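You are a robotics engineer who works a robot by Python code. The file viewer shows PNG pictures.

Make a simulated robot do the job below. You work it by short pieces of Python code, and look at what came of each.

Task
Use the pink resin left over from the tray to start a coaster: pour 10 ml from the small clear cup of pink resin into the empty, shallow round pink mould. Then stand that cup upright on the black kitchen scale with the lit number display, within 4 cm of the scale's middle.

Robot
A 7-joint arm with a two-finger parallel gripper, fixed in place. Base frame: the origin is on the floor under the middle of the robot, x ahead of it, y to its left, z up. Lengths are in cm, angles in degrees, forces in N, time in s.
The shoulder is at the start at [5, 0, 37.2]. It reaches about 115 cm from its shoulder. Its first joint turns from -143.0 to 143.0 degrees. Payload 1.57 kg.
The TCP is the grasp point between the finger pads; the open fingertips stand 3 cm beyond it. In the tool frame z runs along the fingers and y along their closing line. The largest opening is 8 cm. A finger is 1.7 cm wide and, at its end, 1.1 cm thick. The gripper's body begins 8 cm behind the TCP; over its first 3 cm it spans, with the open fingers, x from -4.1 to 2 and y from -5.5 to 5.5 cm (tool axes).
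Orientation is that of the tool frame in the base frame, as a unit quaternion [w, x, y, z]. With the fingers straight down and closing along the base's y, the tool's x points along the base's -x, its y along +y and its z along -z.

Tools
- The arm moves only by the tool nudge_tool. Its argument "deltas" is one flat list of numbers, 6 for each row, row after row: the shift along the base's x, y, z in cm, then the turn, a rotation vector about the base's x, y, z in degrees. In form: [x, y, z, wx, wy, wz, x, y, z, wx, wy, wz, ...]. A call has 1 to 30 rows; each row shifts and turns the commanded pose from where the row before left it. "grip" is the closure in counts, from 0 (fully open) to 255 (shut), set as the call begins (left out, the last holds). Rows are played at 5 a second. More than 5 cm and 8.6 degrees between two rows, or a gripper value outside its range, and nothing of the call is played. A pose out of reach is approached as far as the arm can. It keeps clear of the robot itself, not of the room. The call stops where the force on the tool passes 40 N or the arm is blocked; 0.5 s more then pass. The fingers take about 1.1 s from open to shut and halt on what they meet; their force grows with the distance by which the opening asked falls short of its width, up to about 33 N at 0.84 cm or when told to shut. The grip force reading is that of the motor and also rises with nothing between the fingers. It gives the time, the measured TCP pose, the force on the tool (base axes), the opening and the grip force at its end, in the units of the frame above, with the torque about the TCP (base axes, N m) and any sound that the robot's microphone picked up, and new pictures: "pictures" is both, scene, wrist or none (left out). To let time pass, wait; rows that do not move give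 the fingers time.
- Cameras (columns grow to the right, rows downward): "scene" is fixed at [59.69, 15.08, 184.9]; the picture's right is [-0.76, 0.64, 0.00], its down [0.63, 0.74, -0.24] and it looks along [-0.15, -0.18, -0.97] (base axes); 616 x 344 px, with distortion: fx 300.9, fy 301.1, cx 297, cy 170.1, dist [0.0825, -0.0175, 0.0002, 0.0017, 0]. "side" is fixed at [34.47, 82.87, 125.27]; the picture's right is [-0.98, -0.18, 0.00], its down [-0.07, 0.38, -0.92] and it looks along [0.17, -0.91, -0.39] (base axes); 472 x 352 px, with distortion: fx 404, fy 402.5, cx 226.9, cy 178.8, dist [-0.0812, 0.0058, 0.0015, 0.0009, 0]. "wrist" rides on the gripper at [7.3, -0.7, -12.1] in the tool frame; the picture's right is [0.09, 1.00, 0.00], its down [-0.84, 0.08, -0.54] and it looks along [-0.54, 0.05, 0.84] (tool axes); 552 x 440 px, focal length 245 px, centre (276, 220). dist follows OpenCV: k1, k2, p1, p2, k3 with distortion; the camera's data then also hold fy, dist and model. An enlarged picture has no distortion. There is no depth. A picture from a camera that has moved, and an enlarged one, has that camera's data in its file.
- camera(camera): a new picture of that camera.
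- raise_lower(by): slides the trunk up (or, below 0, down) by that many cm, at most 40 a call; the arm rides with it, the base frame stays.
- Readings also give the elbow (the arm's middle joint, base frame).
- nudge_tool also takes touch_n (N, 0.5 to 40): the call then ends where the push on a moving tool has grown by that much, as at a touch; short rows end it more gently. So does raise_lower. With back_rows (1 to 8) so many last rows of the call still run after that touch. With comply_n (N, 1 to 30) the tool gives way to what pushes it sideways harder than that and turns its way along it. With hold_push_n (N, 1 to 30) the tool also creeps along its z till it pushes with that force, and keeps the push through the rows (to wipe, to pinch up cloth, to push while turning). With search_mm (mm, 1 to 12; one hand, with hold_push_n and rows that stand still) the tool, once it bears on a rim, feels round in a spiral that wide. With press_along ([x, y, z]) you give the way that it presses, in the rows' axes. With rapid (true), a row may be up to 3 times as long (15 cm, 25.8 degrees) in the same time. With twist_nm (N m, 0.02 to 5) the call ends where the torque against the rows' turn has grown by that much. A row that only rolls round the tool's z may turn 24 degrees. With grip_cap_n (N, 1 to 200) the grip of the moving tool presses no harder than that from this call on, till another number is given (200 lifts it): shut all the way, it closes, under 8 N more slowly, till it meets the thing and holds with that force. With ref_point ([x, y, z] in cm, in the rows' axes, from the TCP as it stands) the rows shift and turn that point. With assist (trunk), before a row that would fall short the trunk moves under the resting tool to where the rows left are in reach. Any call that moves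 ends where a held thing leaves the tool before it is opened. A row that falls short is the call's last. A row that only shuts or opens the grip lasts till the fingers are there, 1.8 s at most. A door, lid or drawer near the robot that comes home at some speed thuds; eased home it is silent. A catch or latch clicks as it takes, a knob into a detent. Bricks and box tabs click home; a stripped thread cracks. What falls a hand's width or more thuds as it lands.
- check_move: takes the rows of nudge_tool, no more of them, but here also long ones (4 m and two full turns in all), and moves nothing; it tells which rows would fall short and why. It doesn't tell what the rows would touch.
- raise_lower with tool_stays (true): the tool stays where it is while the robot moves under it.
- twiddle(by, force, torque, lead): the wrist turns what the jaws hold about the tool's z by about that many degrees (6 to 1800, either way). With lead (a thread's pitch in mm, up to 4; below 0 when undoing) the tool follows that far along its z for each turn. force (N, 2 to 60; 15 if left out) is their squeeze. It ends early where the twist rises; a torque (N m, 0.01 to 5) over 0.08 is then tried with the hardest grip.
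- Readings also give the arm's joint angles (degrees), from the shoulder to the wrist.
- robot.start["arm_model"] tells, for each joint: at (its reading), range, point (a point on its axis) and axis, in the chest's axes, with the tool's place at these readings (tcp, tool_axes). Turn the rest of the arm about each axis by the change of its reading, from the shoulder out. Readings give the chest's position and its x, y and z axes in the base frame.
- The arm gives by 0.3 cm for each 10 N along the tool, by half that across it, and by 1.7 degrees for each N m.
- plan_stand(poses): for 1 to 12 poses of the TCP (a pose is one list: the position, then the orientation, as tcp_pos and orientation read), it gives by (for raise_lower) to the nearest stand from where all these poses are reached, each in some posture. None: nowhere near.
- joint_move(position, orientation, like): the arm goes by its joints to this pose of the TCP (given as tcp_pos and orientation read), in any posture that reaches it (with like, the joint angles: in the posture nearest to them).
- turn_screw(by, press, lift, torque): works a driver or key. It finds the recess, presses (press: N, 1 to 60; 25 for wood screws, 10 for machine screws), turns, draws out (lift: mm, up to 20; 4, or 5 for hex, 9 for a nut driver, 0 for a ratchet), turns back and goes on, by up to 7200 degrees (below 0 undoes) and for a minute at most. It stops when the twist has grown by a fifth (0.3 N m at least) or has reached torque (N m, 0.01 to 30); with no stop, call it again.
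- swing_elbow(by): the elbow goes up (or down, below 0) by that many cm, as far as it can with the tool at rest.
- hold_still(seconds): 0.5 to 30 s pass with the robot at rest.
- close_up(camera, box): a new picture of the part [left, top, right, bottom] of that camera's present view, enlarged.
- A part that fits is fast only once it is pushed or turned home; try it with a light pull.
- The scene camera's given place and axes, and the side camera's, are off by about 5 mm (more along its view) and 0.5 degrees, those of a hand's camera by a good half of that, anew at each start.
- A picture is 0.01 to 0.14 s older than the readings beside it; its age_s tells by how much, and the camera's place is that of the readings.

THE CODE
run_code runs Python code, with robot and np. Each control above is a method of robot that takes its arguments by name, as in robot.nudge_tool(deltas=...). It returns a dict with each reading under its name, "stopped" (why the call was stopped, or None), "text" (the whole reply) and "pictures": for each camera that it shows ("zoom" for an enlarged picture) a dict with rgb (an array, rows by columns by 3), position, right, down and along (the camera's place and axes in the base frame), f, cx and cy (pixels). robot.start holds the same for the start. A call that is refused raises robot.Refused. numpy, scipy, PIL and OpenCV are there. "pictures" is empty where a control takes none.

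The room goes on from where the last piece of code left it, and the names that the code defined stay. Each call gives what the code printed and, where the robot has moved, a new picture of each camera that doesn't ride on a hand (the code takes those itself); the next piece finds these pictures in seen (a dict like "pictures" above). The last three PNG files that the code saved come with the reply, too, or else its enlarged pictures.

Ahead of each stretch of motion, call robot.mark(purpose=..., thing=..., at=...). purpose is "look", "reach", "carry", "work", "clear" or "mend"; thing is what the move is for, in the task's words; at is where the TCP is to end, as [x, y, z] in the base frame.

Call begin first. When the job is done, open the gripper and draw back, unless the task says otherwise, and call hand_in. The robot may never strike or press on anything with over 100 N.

Request:
begin()

```text
The code runs in /workdir/runs/start0.
time: 0.0
tcp_pos: [30.05, -41.53, 73.55]
orientation: [0.001, 0.0, 1.0, 0.0]
wrist_force: [-0.6, 0.9, 0.3]
wrist_torque: [0.0, 0.0, -0.01]
width: 8.03
grasp_force: 0.1
joint angles: [59.1, 7.2, 0.0, 10.1, 0.1, 39.3, -59.0]
elbow: [17.97, -21.24, 95.93]
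trunk travel left (down, up): [-9.2, 11.8]
chest position: [0.05, -0.04, 45.67]
chest axes: [[1.0, 0.0, -0.0005], [0.0, 1.0, 0.0009], [0.0005, -0.0009, 1.0]]
at 0 s; pictures: scene, side
```

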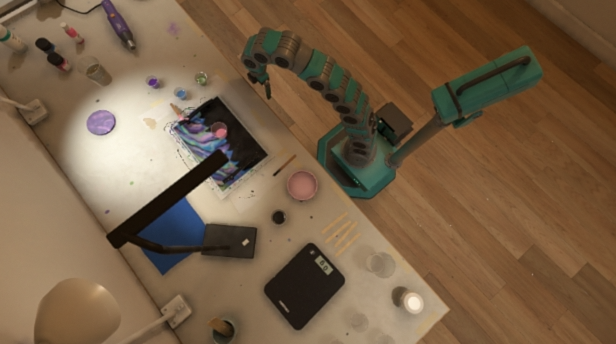

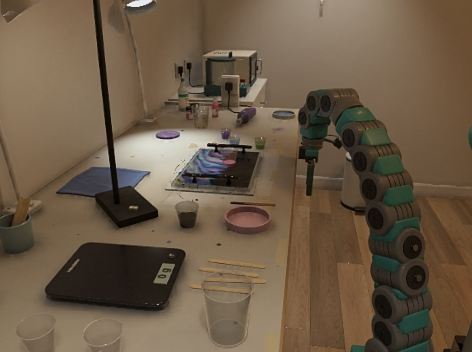

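```python
print(robot.start.keys())
print(robot.start['arm_model'])
for k,v in robot.start['pictures'].items():
    print(k,{a:b for a,b in v.items() if a!='rgb'})
from PIL import Image
def save(p,name,scale=1):
    im=Image.fromarray(np.asarray(p['rgb']).astype(np.uint8))
    if scale!=1: im=im.resize((int(im.width*scale),int(im.height*scale)),Image.LANCZOS)
    im.save(name)
z1=robot.close_up(camera='scene',box=[150,70,350,230])
print(z1['text']); print(z1['pictures'].keys())
z1=z1['pictures']['zoom']; print({a:b for a,b in z1.items() if a!='rgb'}, z1['rgb'].shape)
z2=robot.close_up(camera='side',box=[160,110,320,250])['pictures']['zoom']
w=robot.camera(camera='wrist')['pictures']['wrist']
save(z1,'z1.png');save(z2,'z2.png');save(w,'w.png')
```

```text
dict_keys(['stopped', 'text', 'time', 'tcp_pos', 'orientation', 'wrist_force', 'wrist_torque', 'width', 'grasp_force', 'joint angles', 'elbow', 'trunk travel left (down, up)', 'chest position', 'chest axes', 'pictures', 'arm_model'])
{'at': [59.07, 7.22, -0.05, 10.06, 0.1, 39.34, -58.98], 'range': [[-141.0, 141.0], [-24.0, 37.0], [-36.0, 36.0], [-17.0, 37.0], [-164.0, 164.0], [-39.0, 39.0], [-172.0, 172.0]], 'point': [[4.98, 0.03, -8.47], [6.36, -2.26, 14.14], [9.09, -6.8, 27.52], [17.8, -21.25, 50.17], [21.07, -26.69, 53.57], [29.93, -41.43, 49.61], [29.94, -41.45, 43.61]], 'axis': [[0.0005, -0.0009, -1.0], [2.5734, 1.542, -0.0002], [0.9558, -1.5951, -0.7362], [3.4299, 2.0581, -0.0063], [0.4542, -0.7555, 0.4722], [2.5711, 1.5457, -0.0001], [0.0014, -0.0023, -1.0]], 'slides': [False, False, False, False, False, False, False], 'tcp': [29.96, -41.48, 28.11], 'tool_axes': [[-1.0, 0.0002, -0.0014], [0.0002, 1.0, -0.0023], [0.0014, -0.0023, -1.0]]}
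scene {'position': array([ 59.69,  15.08, 184.9 ]), 'right': array([-0.7643,  0.6449,  0.    ]), 'down': array([ 0.6266,  0.7426, -0.2364]), 'along': array([-0.1524, -0.1807, -0.9717]), 'f': 300.9, 'cx': 297.0, 'cy': 170.1, 'fy': 301.1, 'dist': array([ 0.0825, -0.0175,  0.0002,  0.0017,  0.    ]), 'model': 'radial', 'age_s': 0.038}
wrist {'position': array([ 22.69, -42.25,  85.78]), 'right': array([-0.0919,  0.9958, -0.0011]), 'down': array([0.8359, 0.0778, 0.5435]), 'along': array([ 0.5412,  0.049 , -0.8394]), 'f': 244.9, 'cx': 276.0, 'cy': 220.0, 'age_s': 0.048}
side {'position': array([ 34.47,  82.87, 125.27]), 'right': array([-0.9832, -0.1828,  0.    ]), 'down': array([-0.0704,  0.3787, -0.9228]), 'along': array([ 0.1687, -0.9073, -0.3852]), 'f': 404.0, 'cx': 226.9, 'cy': 178.8, 'fy': 402.5, 'dist': array([-0.0812,  0.0058,  0.0015,  0.0009,  0.    ]), 'model': 'radial', 'age_s': 0.035}
2.18 times; it has an f, cx and cy of its own
dict_keys(['zoom'])
{'position': array([ 59.69,  15.08, 184.9 ]), 'right': array([-0.7643,  0.6449,  0.    ]), 'down': array([ 0.6266,  0.7426, -0.2364]), 'along': array([-0.1524, -0.1807, -0.9717]), 'f': 657.0, 'cx': 408.2, 'cy': 216.2, 'age_s': 0.038} (346, 616, 3)
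at 0 s; pictures: z1.png, z2.png, w.png
```

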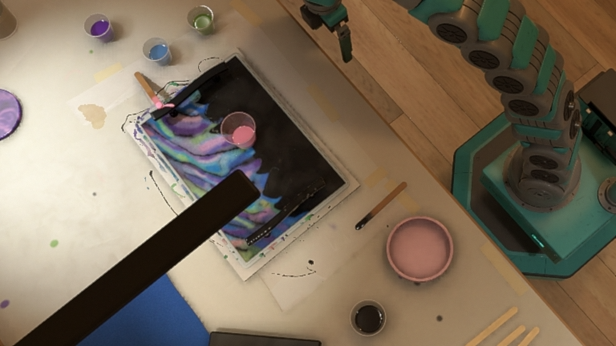

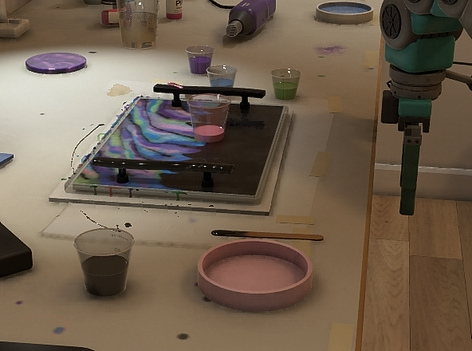

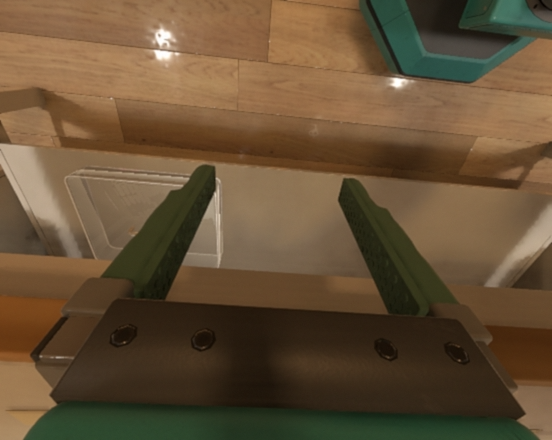

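```python
def zoom(cam,box,name,scale=1):
    p=robot.close_up(camera=cam,box=box)['pictures']['zoom']; save(p,name,scale); print(name,p['f'],p['cx'],p['cy'],p['rgb'].shape); return p
cA=zoom('scene',[195,115,243,145],'cA.png',1.5)
cB=zoom('side',[210,137,250,171],'cB.png',2)
```

```text
cA.png 3483.8 1205.2 634.5 (346, 616, 3)
cB.png 4150.7 204.1 431.5 (351, 472, 3)
at 0 s; pictures: cA.png, cB.png
```

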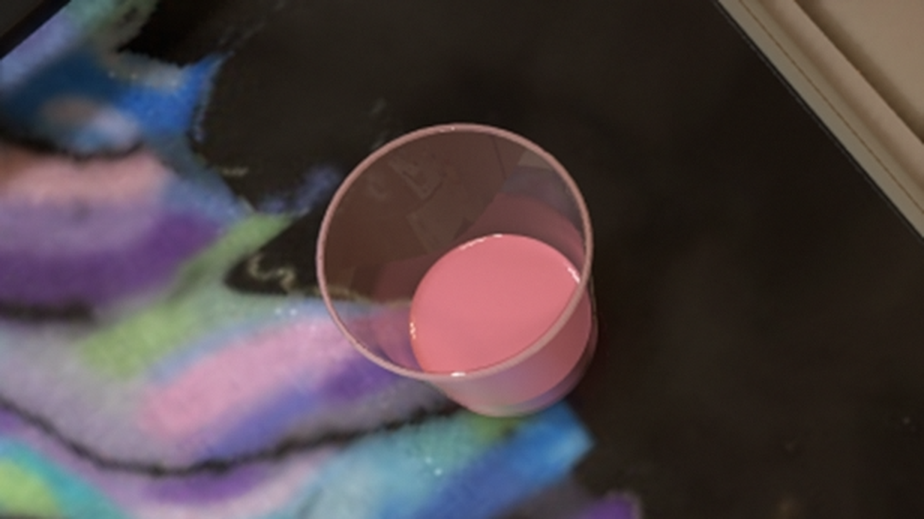

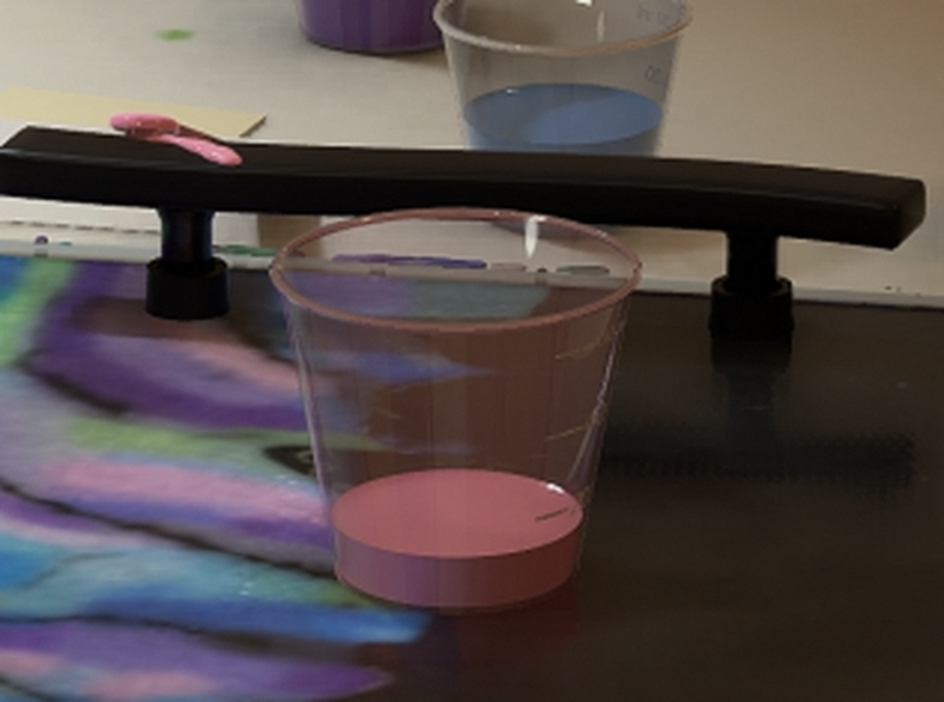

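```python
import cv2
from scipy.spatial.transform import Rotation as Rot
from scipy.optimize import least_squares
def ray(p,u,v):
    x=(u-p['cx'])/p['f']; y=(v-p['cy'])/p.get('fy',p['f'])
    if 'dist' in p and p['dist'] is not None:
        K=np.array([[p['f'],0,p['cx']],[0,p.get('fy',p['f']),p['cy']],[0,0,1]])
        x,y=cv2.undistortPoints(np.array([[[u,v]]],float),K,np.array(p['dist']))[0,0]
    d=np.array(p['along'])+x*np.array(p['right'])+y*np.array(p['down'])
    return np.array(p['position'],float),d/np.linalg.norm(d)
def proj(p,P):
    P=np.atleast_2d(P)-np.array(p['position'])
    c=np.stack([P@np.array(p['right']),P@np.array(p['down']),P@np.array(p['along'])],1)
    x=c[:,0]/c[:,2];y=c[:,1]/c[:,2]
    if 'dist' in p and p['dist'] is not None:
        k1,k2,p1,p2,k3=p['dist'];r2=x*x+y*y;s=1+k1*r2+k2*r2**2+k3*r2**3
        x,y=x*s+2*p1*x*y+p2*(r2+2*x*x),y*s+p1*(r2+2*y*y)+2*p2*x*y
    return np.stack([p['cx']+p['f']*x,p['cy']+p.get('fy',p['f'])*y],1)
def tri(*obs):
    A=np.zeros((3,3));b=np.zeros(3);R=[]
    for p,u,v in obs:
        o,d=ray(p,u,v);M=np.eye(3)-np.outer(d,d);A+=M;b+=M@o;R.append((o,M))
    X=np.linalg.solve(A,b);return X,[round(float(np.linalg.norm(M@(X-o))),2) for o,M in R]
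def onz(p,u,v,z):
    o,d=ray(p,u,v);return o+d*(z-o[2])/d[2]
np.set_printoptions(precision=2,suppress=True)
print('rim',tri((cA,455/1.5,250/1.5),(cB,456/2,270/2)))
print('liq',tri((cA,500/1.5,317/1.5),(cB,457/2,513/2)))
X=tri((cA,455/1.5,250/1.5),(cB,456/2,270/2))[0]
dB=(X-cB['position'])@cB['along'];print(dB,'rim d',372/2*dB/cB['f'],'liq d',252/2*dB/cB['f'])
mA=zoom('scene',[275,165,330,205],'mA.png',1.5)
mB=zoom('side',[217,195,279,240],'mB.png',2)
sA=zoom('scene',[245,235,365,335],'sA.png',1.5)
```

```text
rim (array([ 55.37, -32.07,  85.98]), [0.25, 0.25])
liq (array([ 55.37, -32.11,  82.13]), [0.27, 0.27])
122.94985135371633 rim d 5.509594129132734 liq d 3.732305700380239
mA.png 2611.2 260.4 44.3 (346, 616, 3)
mB.png 3066.8 75.5 -120.0 (351, 472, 3)
sA.png 1077.2 279.8 -230.5 (346, 616, 3)
at 0 s; pictures: mA.png, mB.png, sA.png
```

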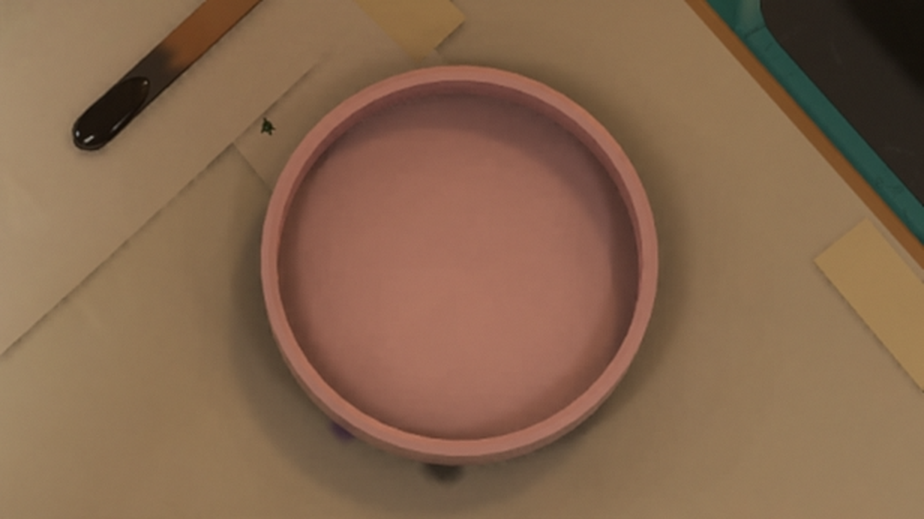

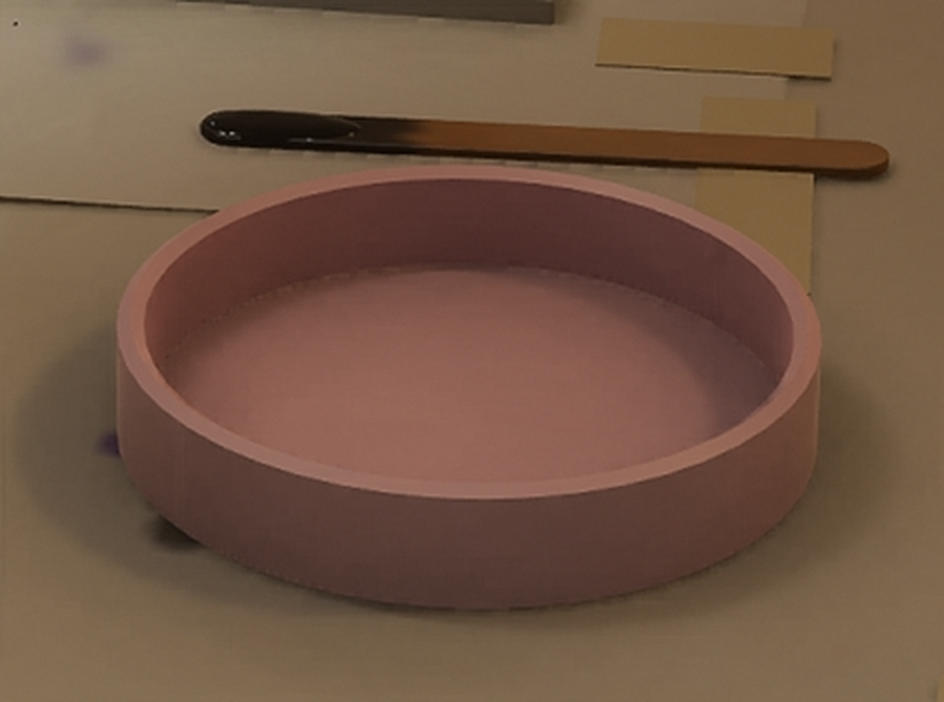

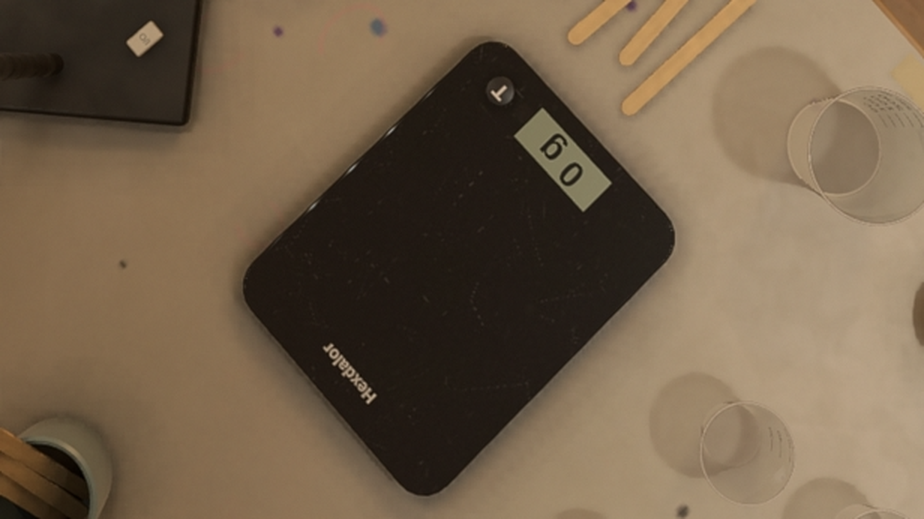

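```python
M,e=tri((mA,459/1.5,260/1.5),(mB,469/2,331/2));print('mould',M,e)
d=(M-mB['position'])@mB['along'];print('dia',703/2*d/mB['f'],650/2*d/mB['f'])
d=(M-mA['position'])@mA['along'];print('dia',397/1.5*d/mA['f'])
print('stick tip',tri((mA,85/1.5,145/1.5),(mB,200/2,130/2)))
sB=zoom('side',[35,225,195,325],'sB.png',2)
lA=zoom('scene',[90,130,290,280],'lA.png',1.5)
lB=zoom('side',[0,0,320,240],'lB.png',2)
```

```text
mould [45.15  1.03 81.43] [0.36, 0.36]
dia 10.65228952021687 9.849200836615884
dia 10.672188356262948
stick tip (array([50.82, -8.23, 79.87]), [0.25, 0.25])
sB.png 1149.2 562.8 -105.5 (351, 472, 3)
lA.png 701.2 550.0 93.1 (346, 616, 3)
lB.png 563.3 335.6 262.8 (351, 472, 3)
at 0 s; pictures: sB.png, lA.png, lB.png
```

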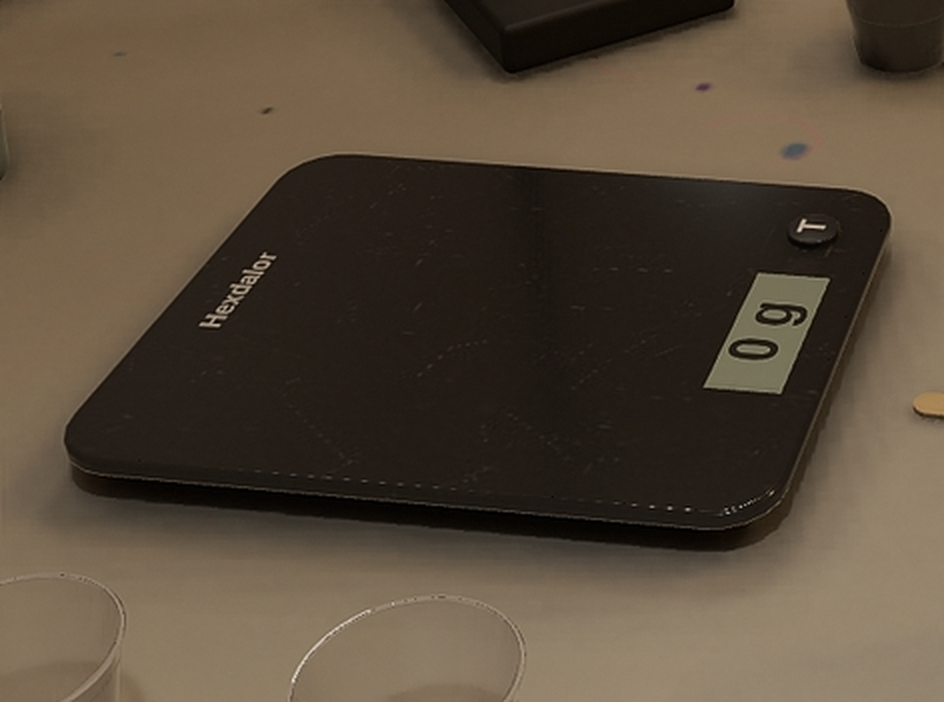

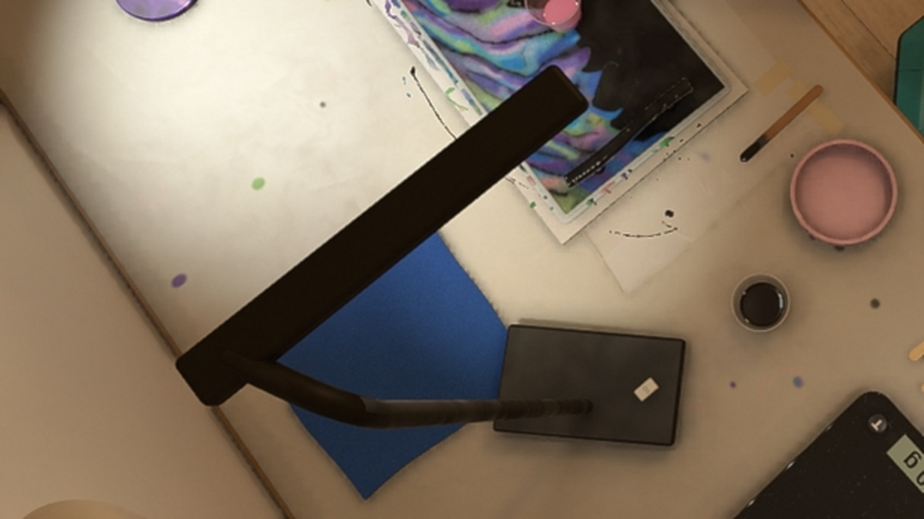

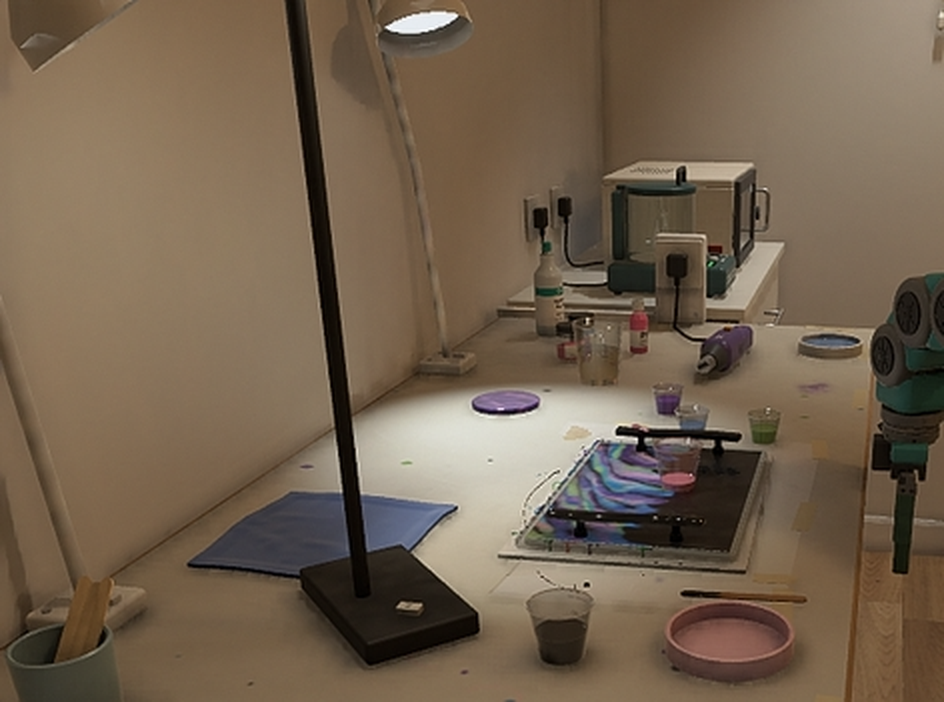

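```python
for n,a,b in [('disp1',(542,108),(829,279)),('disp2',(515,136),(758,273)),('disp3',(585,211),(703,387)),('disp4',(611,183),(782,394))]:
    print(n,tri((sA,a[0]/1.5,a[1]/1.5),(sB,b[0]/2,b[1]/2)))
zs=81.6
for u,v in [(490,30),(686,240),(425,508),(232,283),(459,268)]:
    print(onz(sA,u/1.5,v/1.5,zs))
print('black cup rim',tri((lA,761/1.5,303/1.5),(lB,560/2,601/2)))
print('lamp pole base',tri((lA,585/1.5,407/1.5),(lB,362/2,595/2)))
print('near handle ends',tri((lA,570/1.5,180/1.5),(lB,549/2,512/2)),tri((lA,690/1.5,85/1.5),(lB,707/2,518/2)))
print('far handle ends',tri((z1,154,114),(z2,154,87)),tri((z1,228,63),(z2,265,93)))
S=robot.start['pictures']['scene'];D=robot.start['pictures']['side']
for u,v in [(190,10),(300,140),(448,308),(420,343)]: print('edge',onz(S,u,v,79.6))
for u,v in [(298,110),(283,340)]: print('edge side',onz(D,u,v,79.6))
for u,v in [(236,56),(346,181),(247,263),(139,126)]: print('tray',onz(z1,u,v,81))
print('tall cup rim',tri((S,383,265),(D,227,287)))
print('green',tri((z1,201,18),(z2,286,73)),'blue',tri((z1,157,49),(z2,222,68)),'purple',tri((z1,97,25),(z2,199,49)))
for z in (125,130,135,140): print('lamp head',onz(lA,572/1.5,83/1.5,z),onz(lA,192/1.5,385/1.5,z))
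a=zoom('side',[280,70,472,352],'a.png',2)
b=zoom('scene',[220,10,560,220],'b.png',1.5)
c=zoom('scene',[330,220,470,344],'c.png',1.5)
```

```text
disp1 (array([55.92, 22.59, 81.49]), [0.37, 0.37])
disp2 (array([58.29, 22.76, 81.55]), [0.37, 0.37])
disp3 (array([57.94, 28.8 , 81.57]), [0.34, 0.34])
disp4 (array([55.57, 28.61, 81.48]), [0.41, 0.41])
[55.67 17.1  81.6 ]
[54.69 34.11 81.6 ]
[76.29 35.22 81.6 ]
[77.19 18.32 81.6 ]
[66.21 26.47 81.6 ]
black cup rim (array([58.5 ,  4.57, 84.69]), [0.36, 0.36])
lamp pole base (array([77.47,  1.05, 81.85]), [0.35, 0.35])
near handle ends (array([ 65.47, -16.88,  83.42]), [0.11, 0.11]) (array([ 50.02, -16.87,  83.86]), [0.53, 0.53])
far handle ends (array([ 64.77, -44.08,  83.49]), [0.11, 0.11]) (array([ 49.74, -43.59,  83.65]), [0.14, 0.14])
edge [ 33.45 -82.65  79.6 ]
edge [ 34.97 -12.52  79.6 ]
edge [35.69 60.14 79.6 ]
edge [49.55 61.38 79.6 ]
edge side [  35.87 -119.65   79.6 ]
edge side [34.59 36.   79.6 ]
tray [ 47.77 -45.26  81.  ]
tray [ 47.38 -15.42  81.  ]
tray [ 68.07 -14.98  81.  ]
tray [ 67.96 -45.42  81.  ]
tall cup rim (array([43.43, 36.34, 88.5 ]), [0.32, 0.32])
green (array([ 48.13, -53.48,  83.51]), [0.26, 0.26]) blue (array([ 57.28, -53.35,  83.8 ]), [0.24, 0.24]) purple (array([ 62.58, -63.9 ,  83.44]), [0.18, 0.18])
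lamp head [ 59.55  -8.39 125.  ] [ 86.16  -8.   125.  ]
lamp head [ 59.56  -6.44 130.  ] [ 83.95  -6.07 130.  ]
lamp head [ 59.57  -4.48 135.  ] [ 81.74  -4.14 135.  ]
lamp head [ 59.58  -2.52 140.  ] [ 79.53  -2.22 140.  ]
a.png 480.1 164.8 135.0 (351, 472, 3)
b.png 506.7 162.3 263.0 (346, 616, 3)
c.png 862.5 21.1 -139.2 (346, 616, 3)
at 0 s; pictures: a.png, b.png, c.png
```

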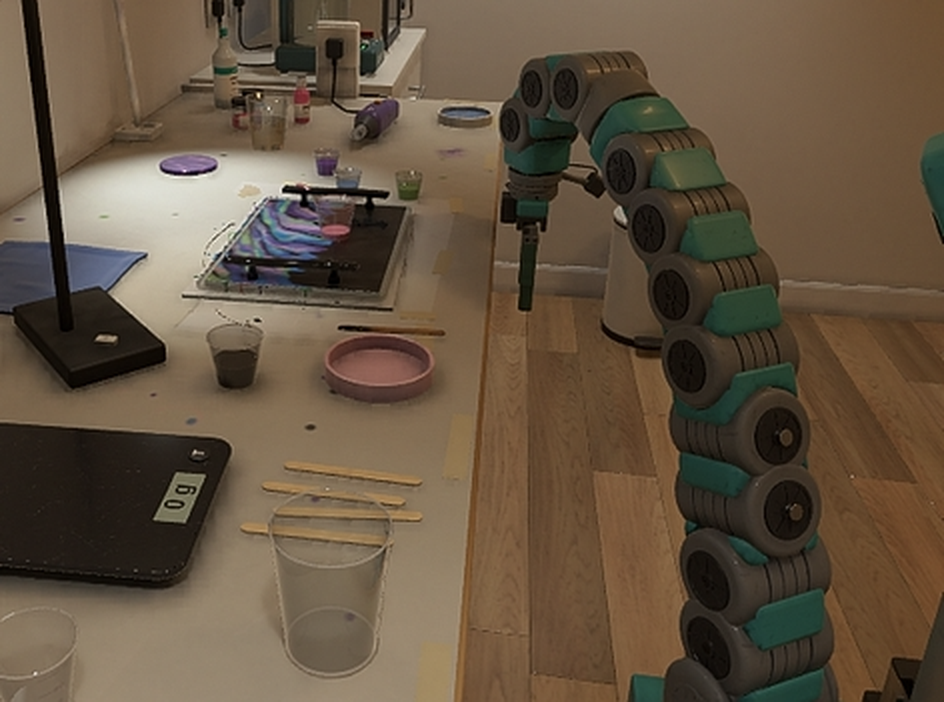

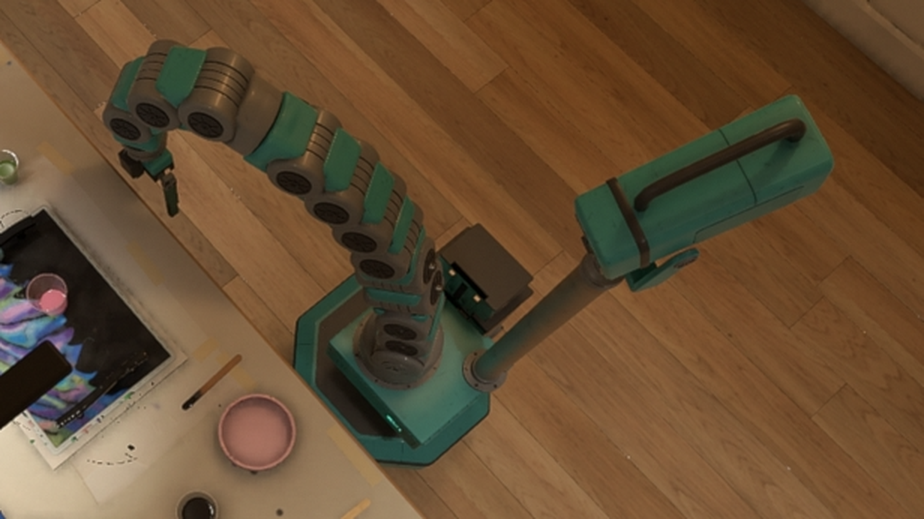

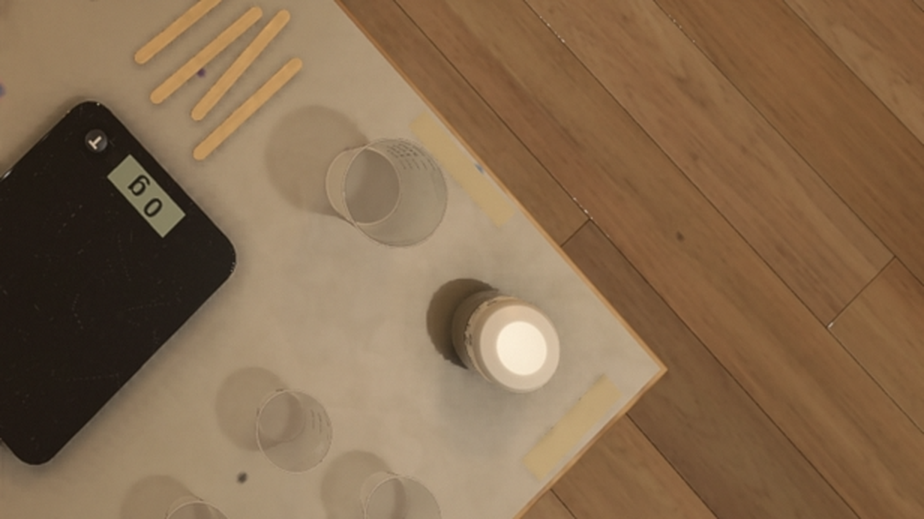

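```python
def zoomavg(cam,box,n=6):
    ps=[robot.close_up(camera=cam,box=box)['pictures']['zoom'] for _ in range(n)]
    p=dict(ps[0]);p['rgb']=np.mean([q['rgb'].astype(float) for q in ps],0);return p
def savg(p,name,scale=1,g=0.7):
    q=dict(p);q['rgb']=np.clip(255*(np.asarray(p['rgb'])/255.)**g,0,255);save(q,name,scale)
cB2=zoomavg('side',[217,147,241,168]);savg(cB2,'cB2.png',2.5);print(cB2['f'],cB2['cx'],cB2['cy'])
cA2=zoomavg('scene',[208,119,232,141]);savg(cA2,'cA2.png',2);print(cA2['f'],cA2['cx'],cA2['cy'])
g=zoomavg('side',[285,115,365,200]);savg(g,'g.png',2.5,0.6);print(g['f'])
```

```text
5901.6 204.6 487.8
4762.1 1520.0 803.8
1642.7
at 0 s; pictures: cB2.png, cA2.png, g.png
```

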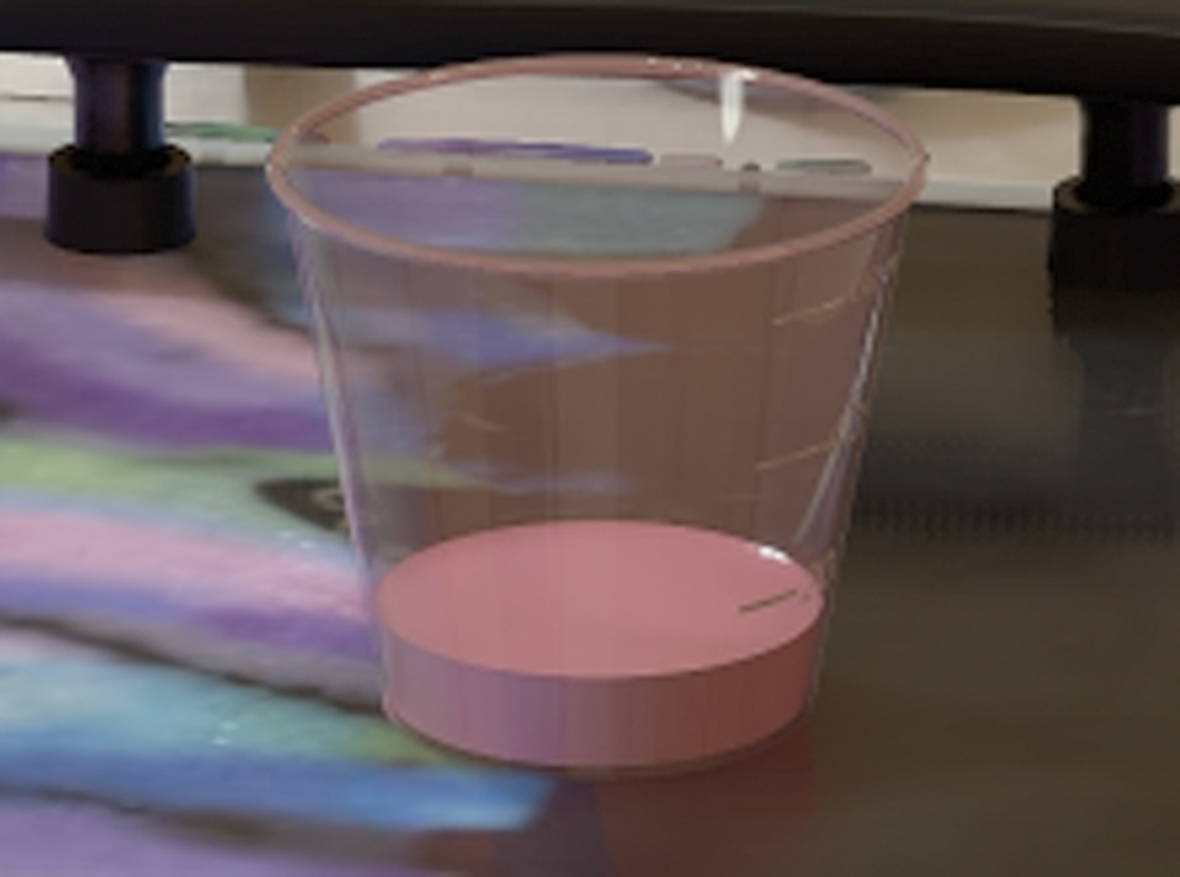

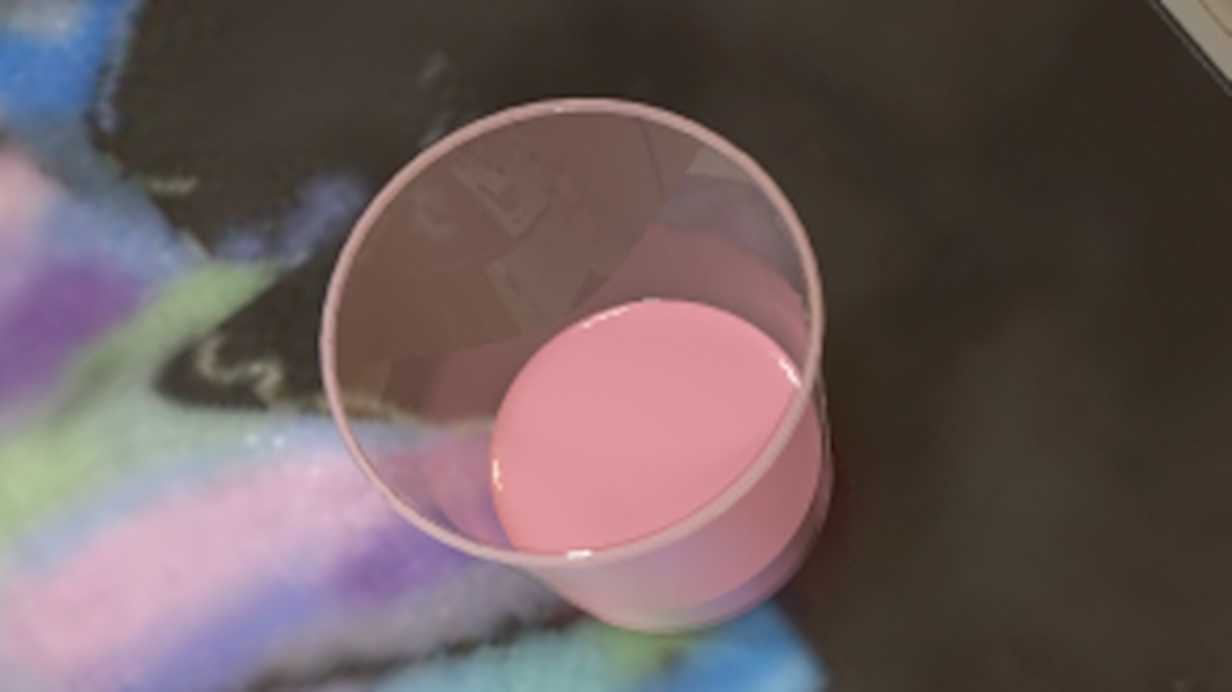

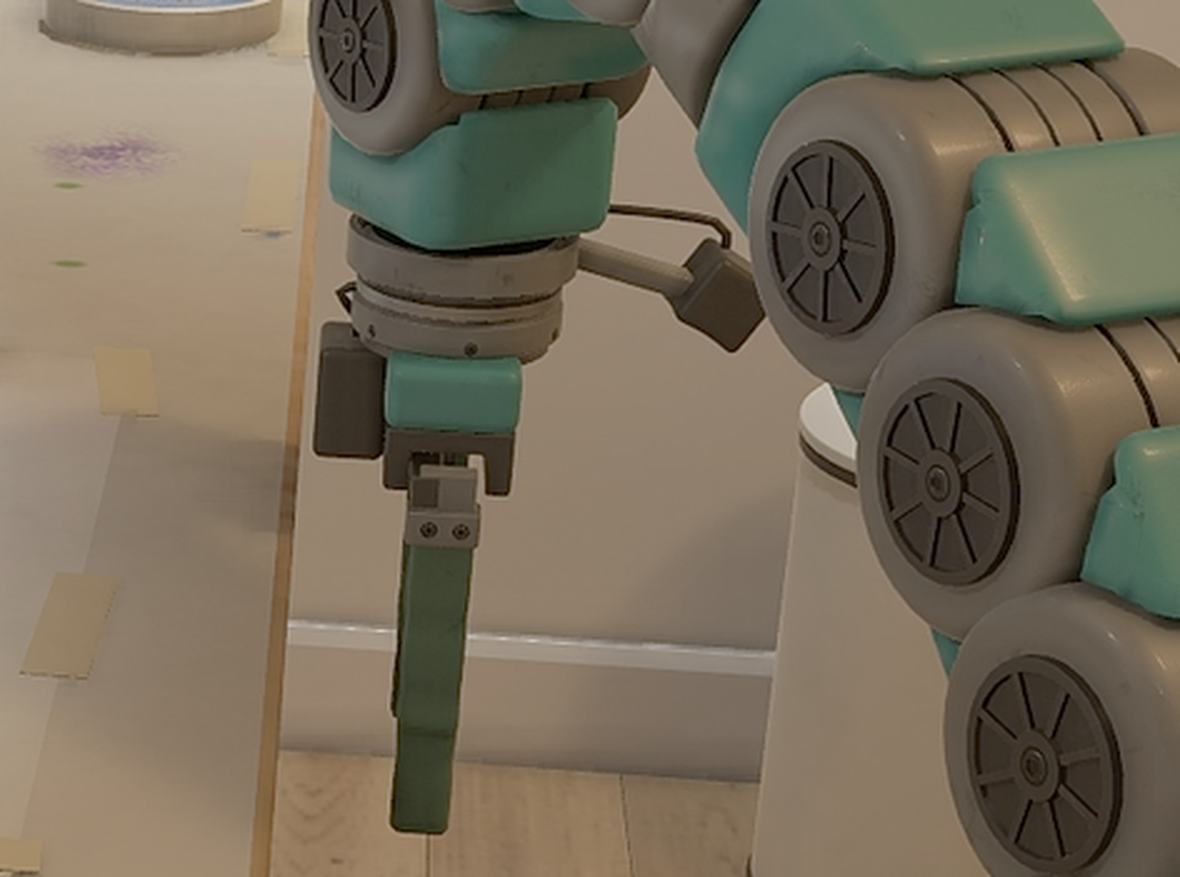

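```python
def Rq(q): return Rot.from_quat([q[1],q[2],q[3],q[0]])
def qR(R): x,y,z,w=R.as_quat(); return [float(w),float(x),float(y),float(z)]
def RV(ax,deg): ax=np.array(ax,float); return Rot.from_rotvec(np.radians(deg)*ax/np.linalg.norm(ax))
Rdown=Rq([0,0,1,0])
def Rhp(h,p): return RV([0,0,1],h)*RV([0,1,0],-(90-p))*Rdown
print(Rhp(0,30).as_matrix())
def fk(q,cz=45.67):
    R=RV([0,0,-1],q[0]);P=np.array([5,0,cz]);pts=[P.copy()]
    def seg(ax,a,L):
        nonlocal R,P
        R=R*RV(ax,a);P=P+R.apply([0,0,L]);pts.append(P.copy())
    for i in range(3): seg([0,1,0],q[1],7.2)
    for i in range(2): seg([1,0,0],q[2],7.2)
    for i in range(4): seg([0,1,0],q[3],7.2)
    seg([0,0,1],q[4],6.3)
    for L in (7.2,7.2,6): seg([0,1,0],q[5],L)
    seg([0,0,1],q[6],15.5)
    return P,R,np.array(pts)
P,R,pts=fk(robot.start['arm_model']['at']);print(P,qR(R))
def rows_of(poses,P0,R0):
    out=[]
    for P,R in poses:
        out+=list(np.array(P)-P0)+list(np.degrees((R*R0.inv()).as_rotvec()));P0,R0=np.array(P),R
    return [float(x) for x in out]
CUP=np.array([55.37,-32.09,81.2]);MOULD=np.array([45.15,1.03,81.43]);SCALE=np.array([66.1,26.3,81.5])
P0=np.array(robot.start['tcp_pos']);R0=Rq(robot.start['orientation'])
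for pit in (30,35):
  for hp in (0,-20,20):
    Rg=Rhp(-32,pit);Pg=CUP+[0,0,2.5]-Rg.apply([0,0,1.5])
    poses=[(P0+[0,0,14],Rhp(-8,70)),(Pg-Rg.apply([0,0,7]),Rg),(Pg,Rg),(Pg+[0,0,6],Rg)]
    Rp=Rhp(hp,pit);Pp=MOULD+[-1.5,-3,7]
    poses+=[(Pp,Rp),(Pp,Rp*RV([0,0,1],-70)),(Pp-[0,0,1],Rhp(hp,20)*RV([0,0,1],-140)),(Pp+[0,0,3],Rp)]
    Rs=Rhp(20,pit);Ps=SCALE+[0,0,2.5]-Rs.apply([0,0,1.5])
    poses+=[(Ps+[0,0,6],Rs),(Ps,Rs)]
    r=robot.check_move(deltas=rows_of(poses,P0,R0));print(pit,hp,r['text'])
print(r.keys())
```

```text
[[-0.5   0.    0.87]
 [ 0.    1.    0.  ]
 [-0.87  0.   -0.5 ]]
[ 30.   -41.55  73.7 ] [0.00032407944232350276, 5.2235477913331594e-05, 0.9999997545179954, -0.0006190378976103269]
30 0 would fall short: row 1, 2, 5 (row 1: joint 6 at its end (1 is at the shoulder); short by 13.9 cm and 21.0 degrees; another posture of the arm reaches the last pose; with assist the robot looks for a place from which the rows are in reach)
30 -20 would fall short: row 1, 2, 5 (row 1: joint 6 at its end (1 is at the shoulder); short by 13.9 cm and 21.0 degrees; another posture of the arm reaches the last pose; with assist the robot looks for a place from which the rows are in reach)
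30 20 would fall short: row 1, 2 (row 1: joint 6 at its end (1 is at the shoulder); short by 13.9 cm and 21.0 degrees; another posture of the arm reaches the last pose; with assist the robot looks for a place from which the rows are in reach)
35 0 would fall short: row 1, 2, 5 (row 1: joint 6 at its end (1 is at the shoulder); short by 13.9 cm and 21.0 degrees; another posture of the arm reaches the last pose; with assist the robot looks for a place from which the rows are in reach)
35 -20 would fall short: row 1, 2 (row 1: joint 6 at its end (1 is at the shoulder); short by 13.9 cm and 21.0 degrees; another posture of the arm reaches the last pose; with assist the robot looks for a place from which the rows are in reach)
35 20 would fall short: row 1, 2 (row 1: joint 6 at its end (1 is at the shoulder); short by 13.9 cm and 21.0 degrees; another posture of the arm reaches the last pose; with assist the robot looks for a place from which the rows are in reach)
dict_keys(['stopped', 'text', 'would fall short', 'pictures'])
at 0 s; pictures: scene, side
```

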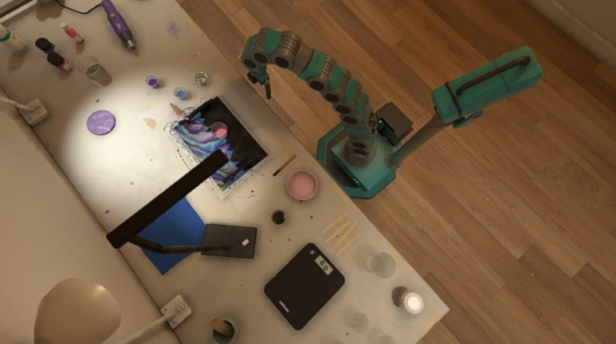

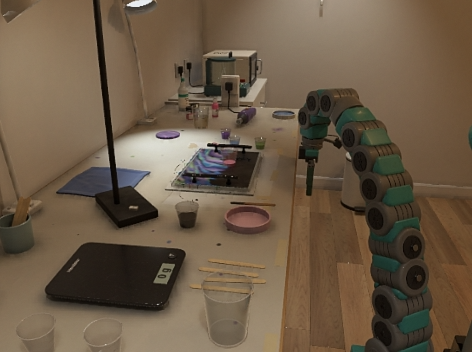

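```python
LIM=np.array(robot.start['arm_model']['range'])
W=np.array([1,3,2,4,1,3,1.])
def ik(P,R,q0,cz=45.67,w=0.02):
    q0=np.clip(np.array(q0,float),LIM[:,0]+1e-3,LIM[:,1]-1e-3)
    def f(q):
        p,r,_=fk(q,cz);return np.r_[p-P,np.degrees((r*R.inv()).as_rotvec())*0.5,w*(q-q0)]
    s=least_squares(f,q0,bounds=(LIM[:,0],LIM[:,1]));return s.x,np.linalg.norm(s.fun[:6])
q0=np.array(robot.start['arm_model']['at'])
for pit in (25,30,35):
    Rg=Rhp(-32,pit);Pg=CUP+[0,0,2.5]-Rg.apply([0,0,1.5])
    q,e=ik(Pg,Rg,q0,w=0.002);print(pit,'grasp',q,round(e,2))
    q,e=ik(Pg-Rg.apply([0,0,7]),Rg,q,w=0.002);print('   pre',q,round(e,2))
    for hp in (-20,0,20,40):
        Rp=Rhp(hp,pit);Pp=MOULD+[-1.5,-3,7]
        q1,e=ik(Pp,Rp,q,w=0.002);print('   pour',hp,q1,round(e,2),fk(q1)[2][:,0].min().round(1))
    Rs=Rhp(20,pit);Ps=SCALE+[0,0,2.5]-Rs.apply([0,0,1.5])
    q1,e=ik(Ps,Rs,q,w=0.002);print('   scale',q1,round(e,2))
for dz in (4,8,12,16):
  for pit in (80,70,60,50,40):
    q,e=ik(P0+[0,0,dz],RV([np.sin(np.radians(59)),np.cos(np.radians(59)),0],-(90-pit))*R0,q0,w=0.002);print(dz,pit,q,round(e,2))
```

```text
25 grasp [ 40.77  -1.78  -5.52  23.68  30.35   9.12 -21.44] 0.0
   pre [ 42.09  -4.73  -5.42  24.47  29.86  11.13 -21.24] 0.0
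   pour -20 [ 19.25 -12.04 -19.65  26.26  45.48  16.64 -11.49] 0.0 -7.8
   pour 0 [ 18.29 -11.06  -3.74  27.5   34.52  14.47 -30.36] 0.0 -10.0
   pour 20 [ 20.84  -9.05   9.15  26.23  26.18  17.24 -46.99] 0.0 -9.1
   pour 40 [ 20.14  -5.87  15.28  23.17  25.36  23.32 -61.34] 0.0 -5.0
   scale [ -1.57   0.87 -15.01  19.35  49.52  11.77 -21.03] 0.0
30 grasp [ 43.79  -1.07  -6.75  21.71  29.28  12.6  -18.12] 0.0
   pre [ 45.24  -3.69  -6.27  22.06  28.55  14.85 -18.01] 0.0
   pour -20 [ 24.9  -11.44 -17.89  24.63  43.61  19.38 -10.98] 0.0 -6.3
   pour 0 [ 21.72 -10.24  -4.74  25.81  34.72  17.65 -29.04] 0.0 -8.2
   pour 20 [ 21.86  -8.22   6.4   24.69  27.74  20.   -45.3 ] 0.0 -7.5
   pour 40 [ 20.83  -5.15  12.27  21.85  26.98  25.48 -59.81] 0.0 -3.7
   scale [  6.05   1.16 -17.28  16.73  51.06  15.69 -16.84] 0.0
35 grasp [ 46.26  -0.17  -7.42  19.6   27.59  15.97 -14.91] 0.0
   pre [ 47.75  -2.44  -6.66  19.48  26.74  18.47 -14.76] 0.0
   pour -20 [ 29.22 -10.62 -16.33  22.95  41.35  22.02  -9.77] 0.0 -4.8
   pour 0 [ 24.61  -9.33  -5.44  24.07  34.25  20.63 -27.35] 0.0 -6.4
   pour 20 [ 23.    -7.33   4.16  23.08  28.57  22.67 -43.46] 0.0 -5.8
   pour 40 [ 21.52  -4.4    9.66  20.45  27.96  27.59 -58.13] 0.0 -2.3
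   scale [ 12.67   1.82 -18.48  13.81  50.81  19.33 -12.01] 0.0
4 80 [ 59.03   5.14  -0.03  11.08   0.16  36.74 -58.95] 0.0
4 70 [ 59.02   2.12  -0.03  15.4    0.15  30.66 -58.99] 0.0
4 60 [ 59.    -0.55  -0.03  19.32   0.15  24.76 -59.01] 0.0
4 50 [ 58.97  -2.89  -0.02  22.98   0.13  18.89 -59.03] 0.0
4 40 [ 58.94  -4.89  -0.01  26.44   0.11  12.95 -59.04] 0.0
8 80 [ 58.93   5.75   0.01   8.54   0.07  39.   -58.91] 0.99
8 70 [ 59.03   3.23  -0.03  12.03   0.16  34.05 -58.96] 0.0
8 60 [ 59.01   0.28  -0.03  16.42   0.15  27.81 -59.  ] 0.0
8 50 [ 58.99  -2.27  -0.02  20.38   0.14  21.74 -59.02] 0.0
8 40 [ 58.96  -4.45  -0.02  24.05   0.13  15.7  -59.04] 0.0
12 80 [ 58.93   5.26   0.01   7.98   0.08  39.   -58.91] 3.38
12 70 [ 59.03   4.92  -0.02   7.76   0.16  38.05 -58.94] 0.0
12 60 [ 59.02   1.46  -0.03  13.04   0.15  31.13 -58.98] 0.0
12 50 [ 59.    -1.38  -0.03  17.47   0.15  24.73 -59.01] 0.0
12 40 [ 58.97  -3.78  -0.02  21.44   0.14  18.5  -59.03] 0.0
16 80 [ 58.94   4.88   0.01   7.33   0.08  39.   -58.9 ] 5.8
16 70 [ 58.94   5.12   0.01   6.15   0.08  39.   -58.92] 1.93
16 60 [ 59.03   3.18  -0.02   8.84   0.15  35.01 -58.95] 0.0
16 50 [ 59.02  -0.15  -0.03  14.12   0.15  27.98 -59.  ] 0.0
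16 40 [ 58.99  -2.84  -0.02  18.54   0.14  21.43 -59.02] 0.0
at 0 s; pictures: none, as the robot has not moved
```

```python
from scipy.spatial.transform import Slerp
import itertools
def box(xr,yr,zr,n=3): return np.array(list(itertools.product(np.linspace(*xr,n),np.linspace(*yr,n),np.linspace(*zr,n))))
def toolpts(wd=8):
    h=wd/2;a=np.linspace(0,2*np.pi,16,endpoint=False)
    return dict(fing=np.vstack([box((-.85,.85),(s*h,s*(h+1.2)),(0,3)) for s in(1,-1)]+[box((-1.05,1.05),(s*h,s*(h+1.6)),(-8,0),5) for s in(1,-1)]),
      body=np.vstack([box((-4.1,2),(-5.5,5.5),(-12,-8))]+[np.c_[r*np.cos(a),r*np.sin(a),z+0*a] for r,z in((4,-14),(5.5,-17),(6,-21.5))]),
      cam=np.array([[x,y,z] for x,z in((8.6,-11.2),(10.3,-13.5),(6.4,-12.7),(8,-15.2)) for y in(-3.2,-0.7,1.8)]))
def env(P):
    x,y=P[:,0],P[:,1];h=np.where(x>33.5,79.7,0.)
    def B(x0,x1,y0,y1,z):
        nonlocal h;h=np.where((x>x0)&(x<x1)&(y>y0)&(y<y1),np.maximum(h,z),h)
    def C(cx,cy,r,z):
        nonlocal h;h=np.where(np.hypot(x-cx,y-cy)<r,np.maximum(h,z),h)
    B(46,69,-46.5,-14,81.3);B(48.8,66.5,-18.7,-15,84.3);B(48.8,66,-45.5,-42,84.3);B(53.5,78,16,36,81.6);B(67,85,-8,9,82.5)
    C(45.15,1.03,6,81.5);C(58.5,4.57,3.6,84.8);C(43.4,36.3,4.8,88.7);C(48.1,-53.5,3,83.7);C(57.3,-53.4,3,83.9)
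    return h
def clear(P,R,wd=8,extra=None):
    d=toolpts(wd)
    if extra is not None: d['cup']=extra
    return {k:round(float(((R.apply(v)+P)[:,2]-env(R.apply(v)+P)).min()),1) for k,v in d.items()}
def armclear(q):
    pts=fk(q)[2][:-2];return round(float(np.hypot(np.maximum(34.5-pts[:,0],0),np.maximum(pts[:,2]-79.7,0)).min()),1)
def bez(C,t):
    C=[np.array(c,float) for c in C]
    while len(C)>1: C=[a*(1-t)+b*t for a,b in zip(C[:-1],C[1:])]
    return C[0]
def ease(t): return t*t*(3-2*t)
def sl(Ra,Rb,t): return Rot.from_rotvec((Rb*Ra.inv()).as_rotvec()*t)*Ra
def report(poses,Pc,Rc,q,wd=8,extra=None,every=1):
    rows=np.array(rows_of(poses,Pc,Rc)).reshape(-1,6)
    print('n',len(rows),'max step',np.linalg.norm(rows[:,:3],axis=1).max().round(2),np.linalg.norm(rows[:,3:],axis=1).max().round(2))
    for i,(P,R) in enumerate(poses):
        q,e=ik(P,R,q,w=0.01)
        if i%every==0 or i==len(poses)-1: print(i,P,q.round(0),round(e,2),clear(P,R,wd,extra),armclear(q))
    return q
HG,PG=-32,32
Rg=Rhp(HG,PG);G=CUP+[0,0,2.5];Ppre=G-Rg.apply([0,0,9])
n=15
poses=[]
for i in range(1,n+1):
    t=ease(i/n);poses.append((bez([P0,[28.5,-39,85],[33,-27,95],Ppre],t),sl(R0,Rg,ease(min(1,i/(n-2))))))
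report(poses,P0,R0,q0)
print(robot.check_move(deltas=rows_of(poses,P0,R0))['text'])
```

```text
n 15 max step 3.24 7.54
0 [ 29.99 -41.43  73.99] [ 59.   7.   0.  10.   0.  39. -58.] 0.09 {'fing': 70.9, 'body': 2.3, 'cam': 85.0} 16.5
1 [ 29.87 -41.1   75.21] [ 59.   6.   1.  10.   1.  39. -57.] 0.0 {'fing': 72.1, 'body': 3.7, 'cam': 85.8} 18.0
2 [ 29.77 -40.46  77.06] [ 59.   6.   2.  11.   2.  38. -55.] 0.0 {'fing': 73.8, 'body': 84.5, 'cam': 86.9} 20.1
3 [ 29.82 -39.45  79.36] [ 58.   4.   3.  11.   4.  38. -52.] 0.0 {'fing': 76.0, 'body': 86.4, 'cam': 88.2} 22.6
4 [ 30.16 -38.04  81.9 ] [ 58.   3.   3.  12.   6.  36. -48.] 0.0 {'fing': 78.5, 'body': 88.4, 'cam': 89.5} 25.0
5 [ 30.9  -36.32  84.44] [ 57.   1.   4.  13.   8.  35. -43.] 0.0 {'fing': 2.0, 'body': 90.4, 'cam': 90.7} 27.0
6 [ 32.12 -34.41  86.75] [ 57.  -0.   4.  14.  11.  32. -38.] 0.0 {'fing': 3.7, 'body': 92.0, 'cam': 91.5} 28.3
7 [ 33.87 -32.51  88.62] [ 56.  -2.   3.  16.  13.  29. -33.] 0.0 {'fing': 5.7, 'body': 17.3, 'cam': 91.8} 28.6
8 [ 36.11 -30.81  89.88] [ 55.  -3.   2.  17.  16.  26. -29.] 0.0 {'fing': 7.2, 'body': 16.3, 'cam': 91.6} 28.0
9 [ 38.74 -29.47  90.48] [ 53.  -4.  -0.  19.  19.  23. -25.] 0.0 {'fing': 8.0, 'body': 14.2, 'cam': 91.0} 26.5
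10 [ 41.55 -28.58  90.46] [ 51.  -5.  -2.  20.  22.  20. -22.] 0.0 {'fing': 7.3, 'body': 13.7, 'cam': 89.9} 24.6
11 [ 44.3  -28.12  89.99] [ 49.  -5.  -4.  21.  25.  18. -19.] 0.0 {'fing': 6.3, 'body': 12.9, 'cam': 88.7} 22.7
12 [ 46.66 -27.98  89.31] [ 47.  -4.  -5.  21.  26.  17. -18.] 0.0 {'fing': 5.7, 'body': 12.1, 'cam': 8.2} 21.3
13 [ 48.3  -28.01  88.71] [ 46.  -4.  -6.  21.  27.  17. -17.] 0.0 {'fing': 5.1, 'body': 11.6, 'cam': 7.4} 20.5
14 [ 48.9  -28.05  88.47] [ 46.  -3.  -6.  21.  27.  16. -16.] 0.0 {'fing': 4.9, 'body': 11.3, 'cam': 7.2} 20.2
every row is in reach
at 0 s; pictures: scene, side
```

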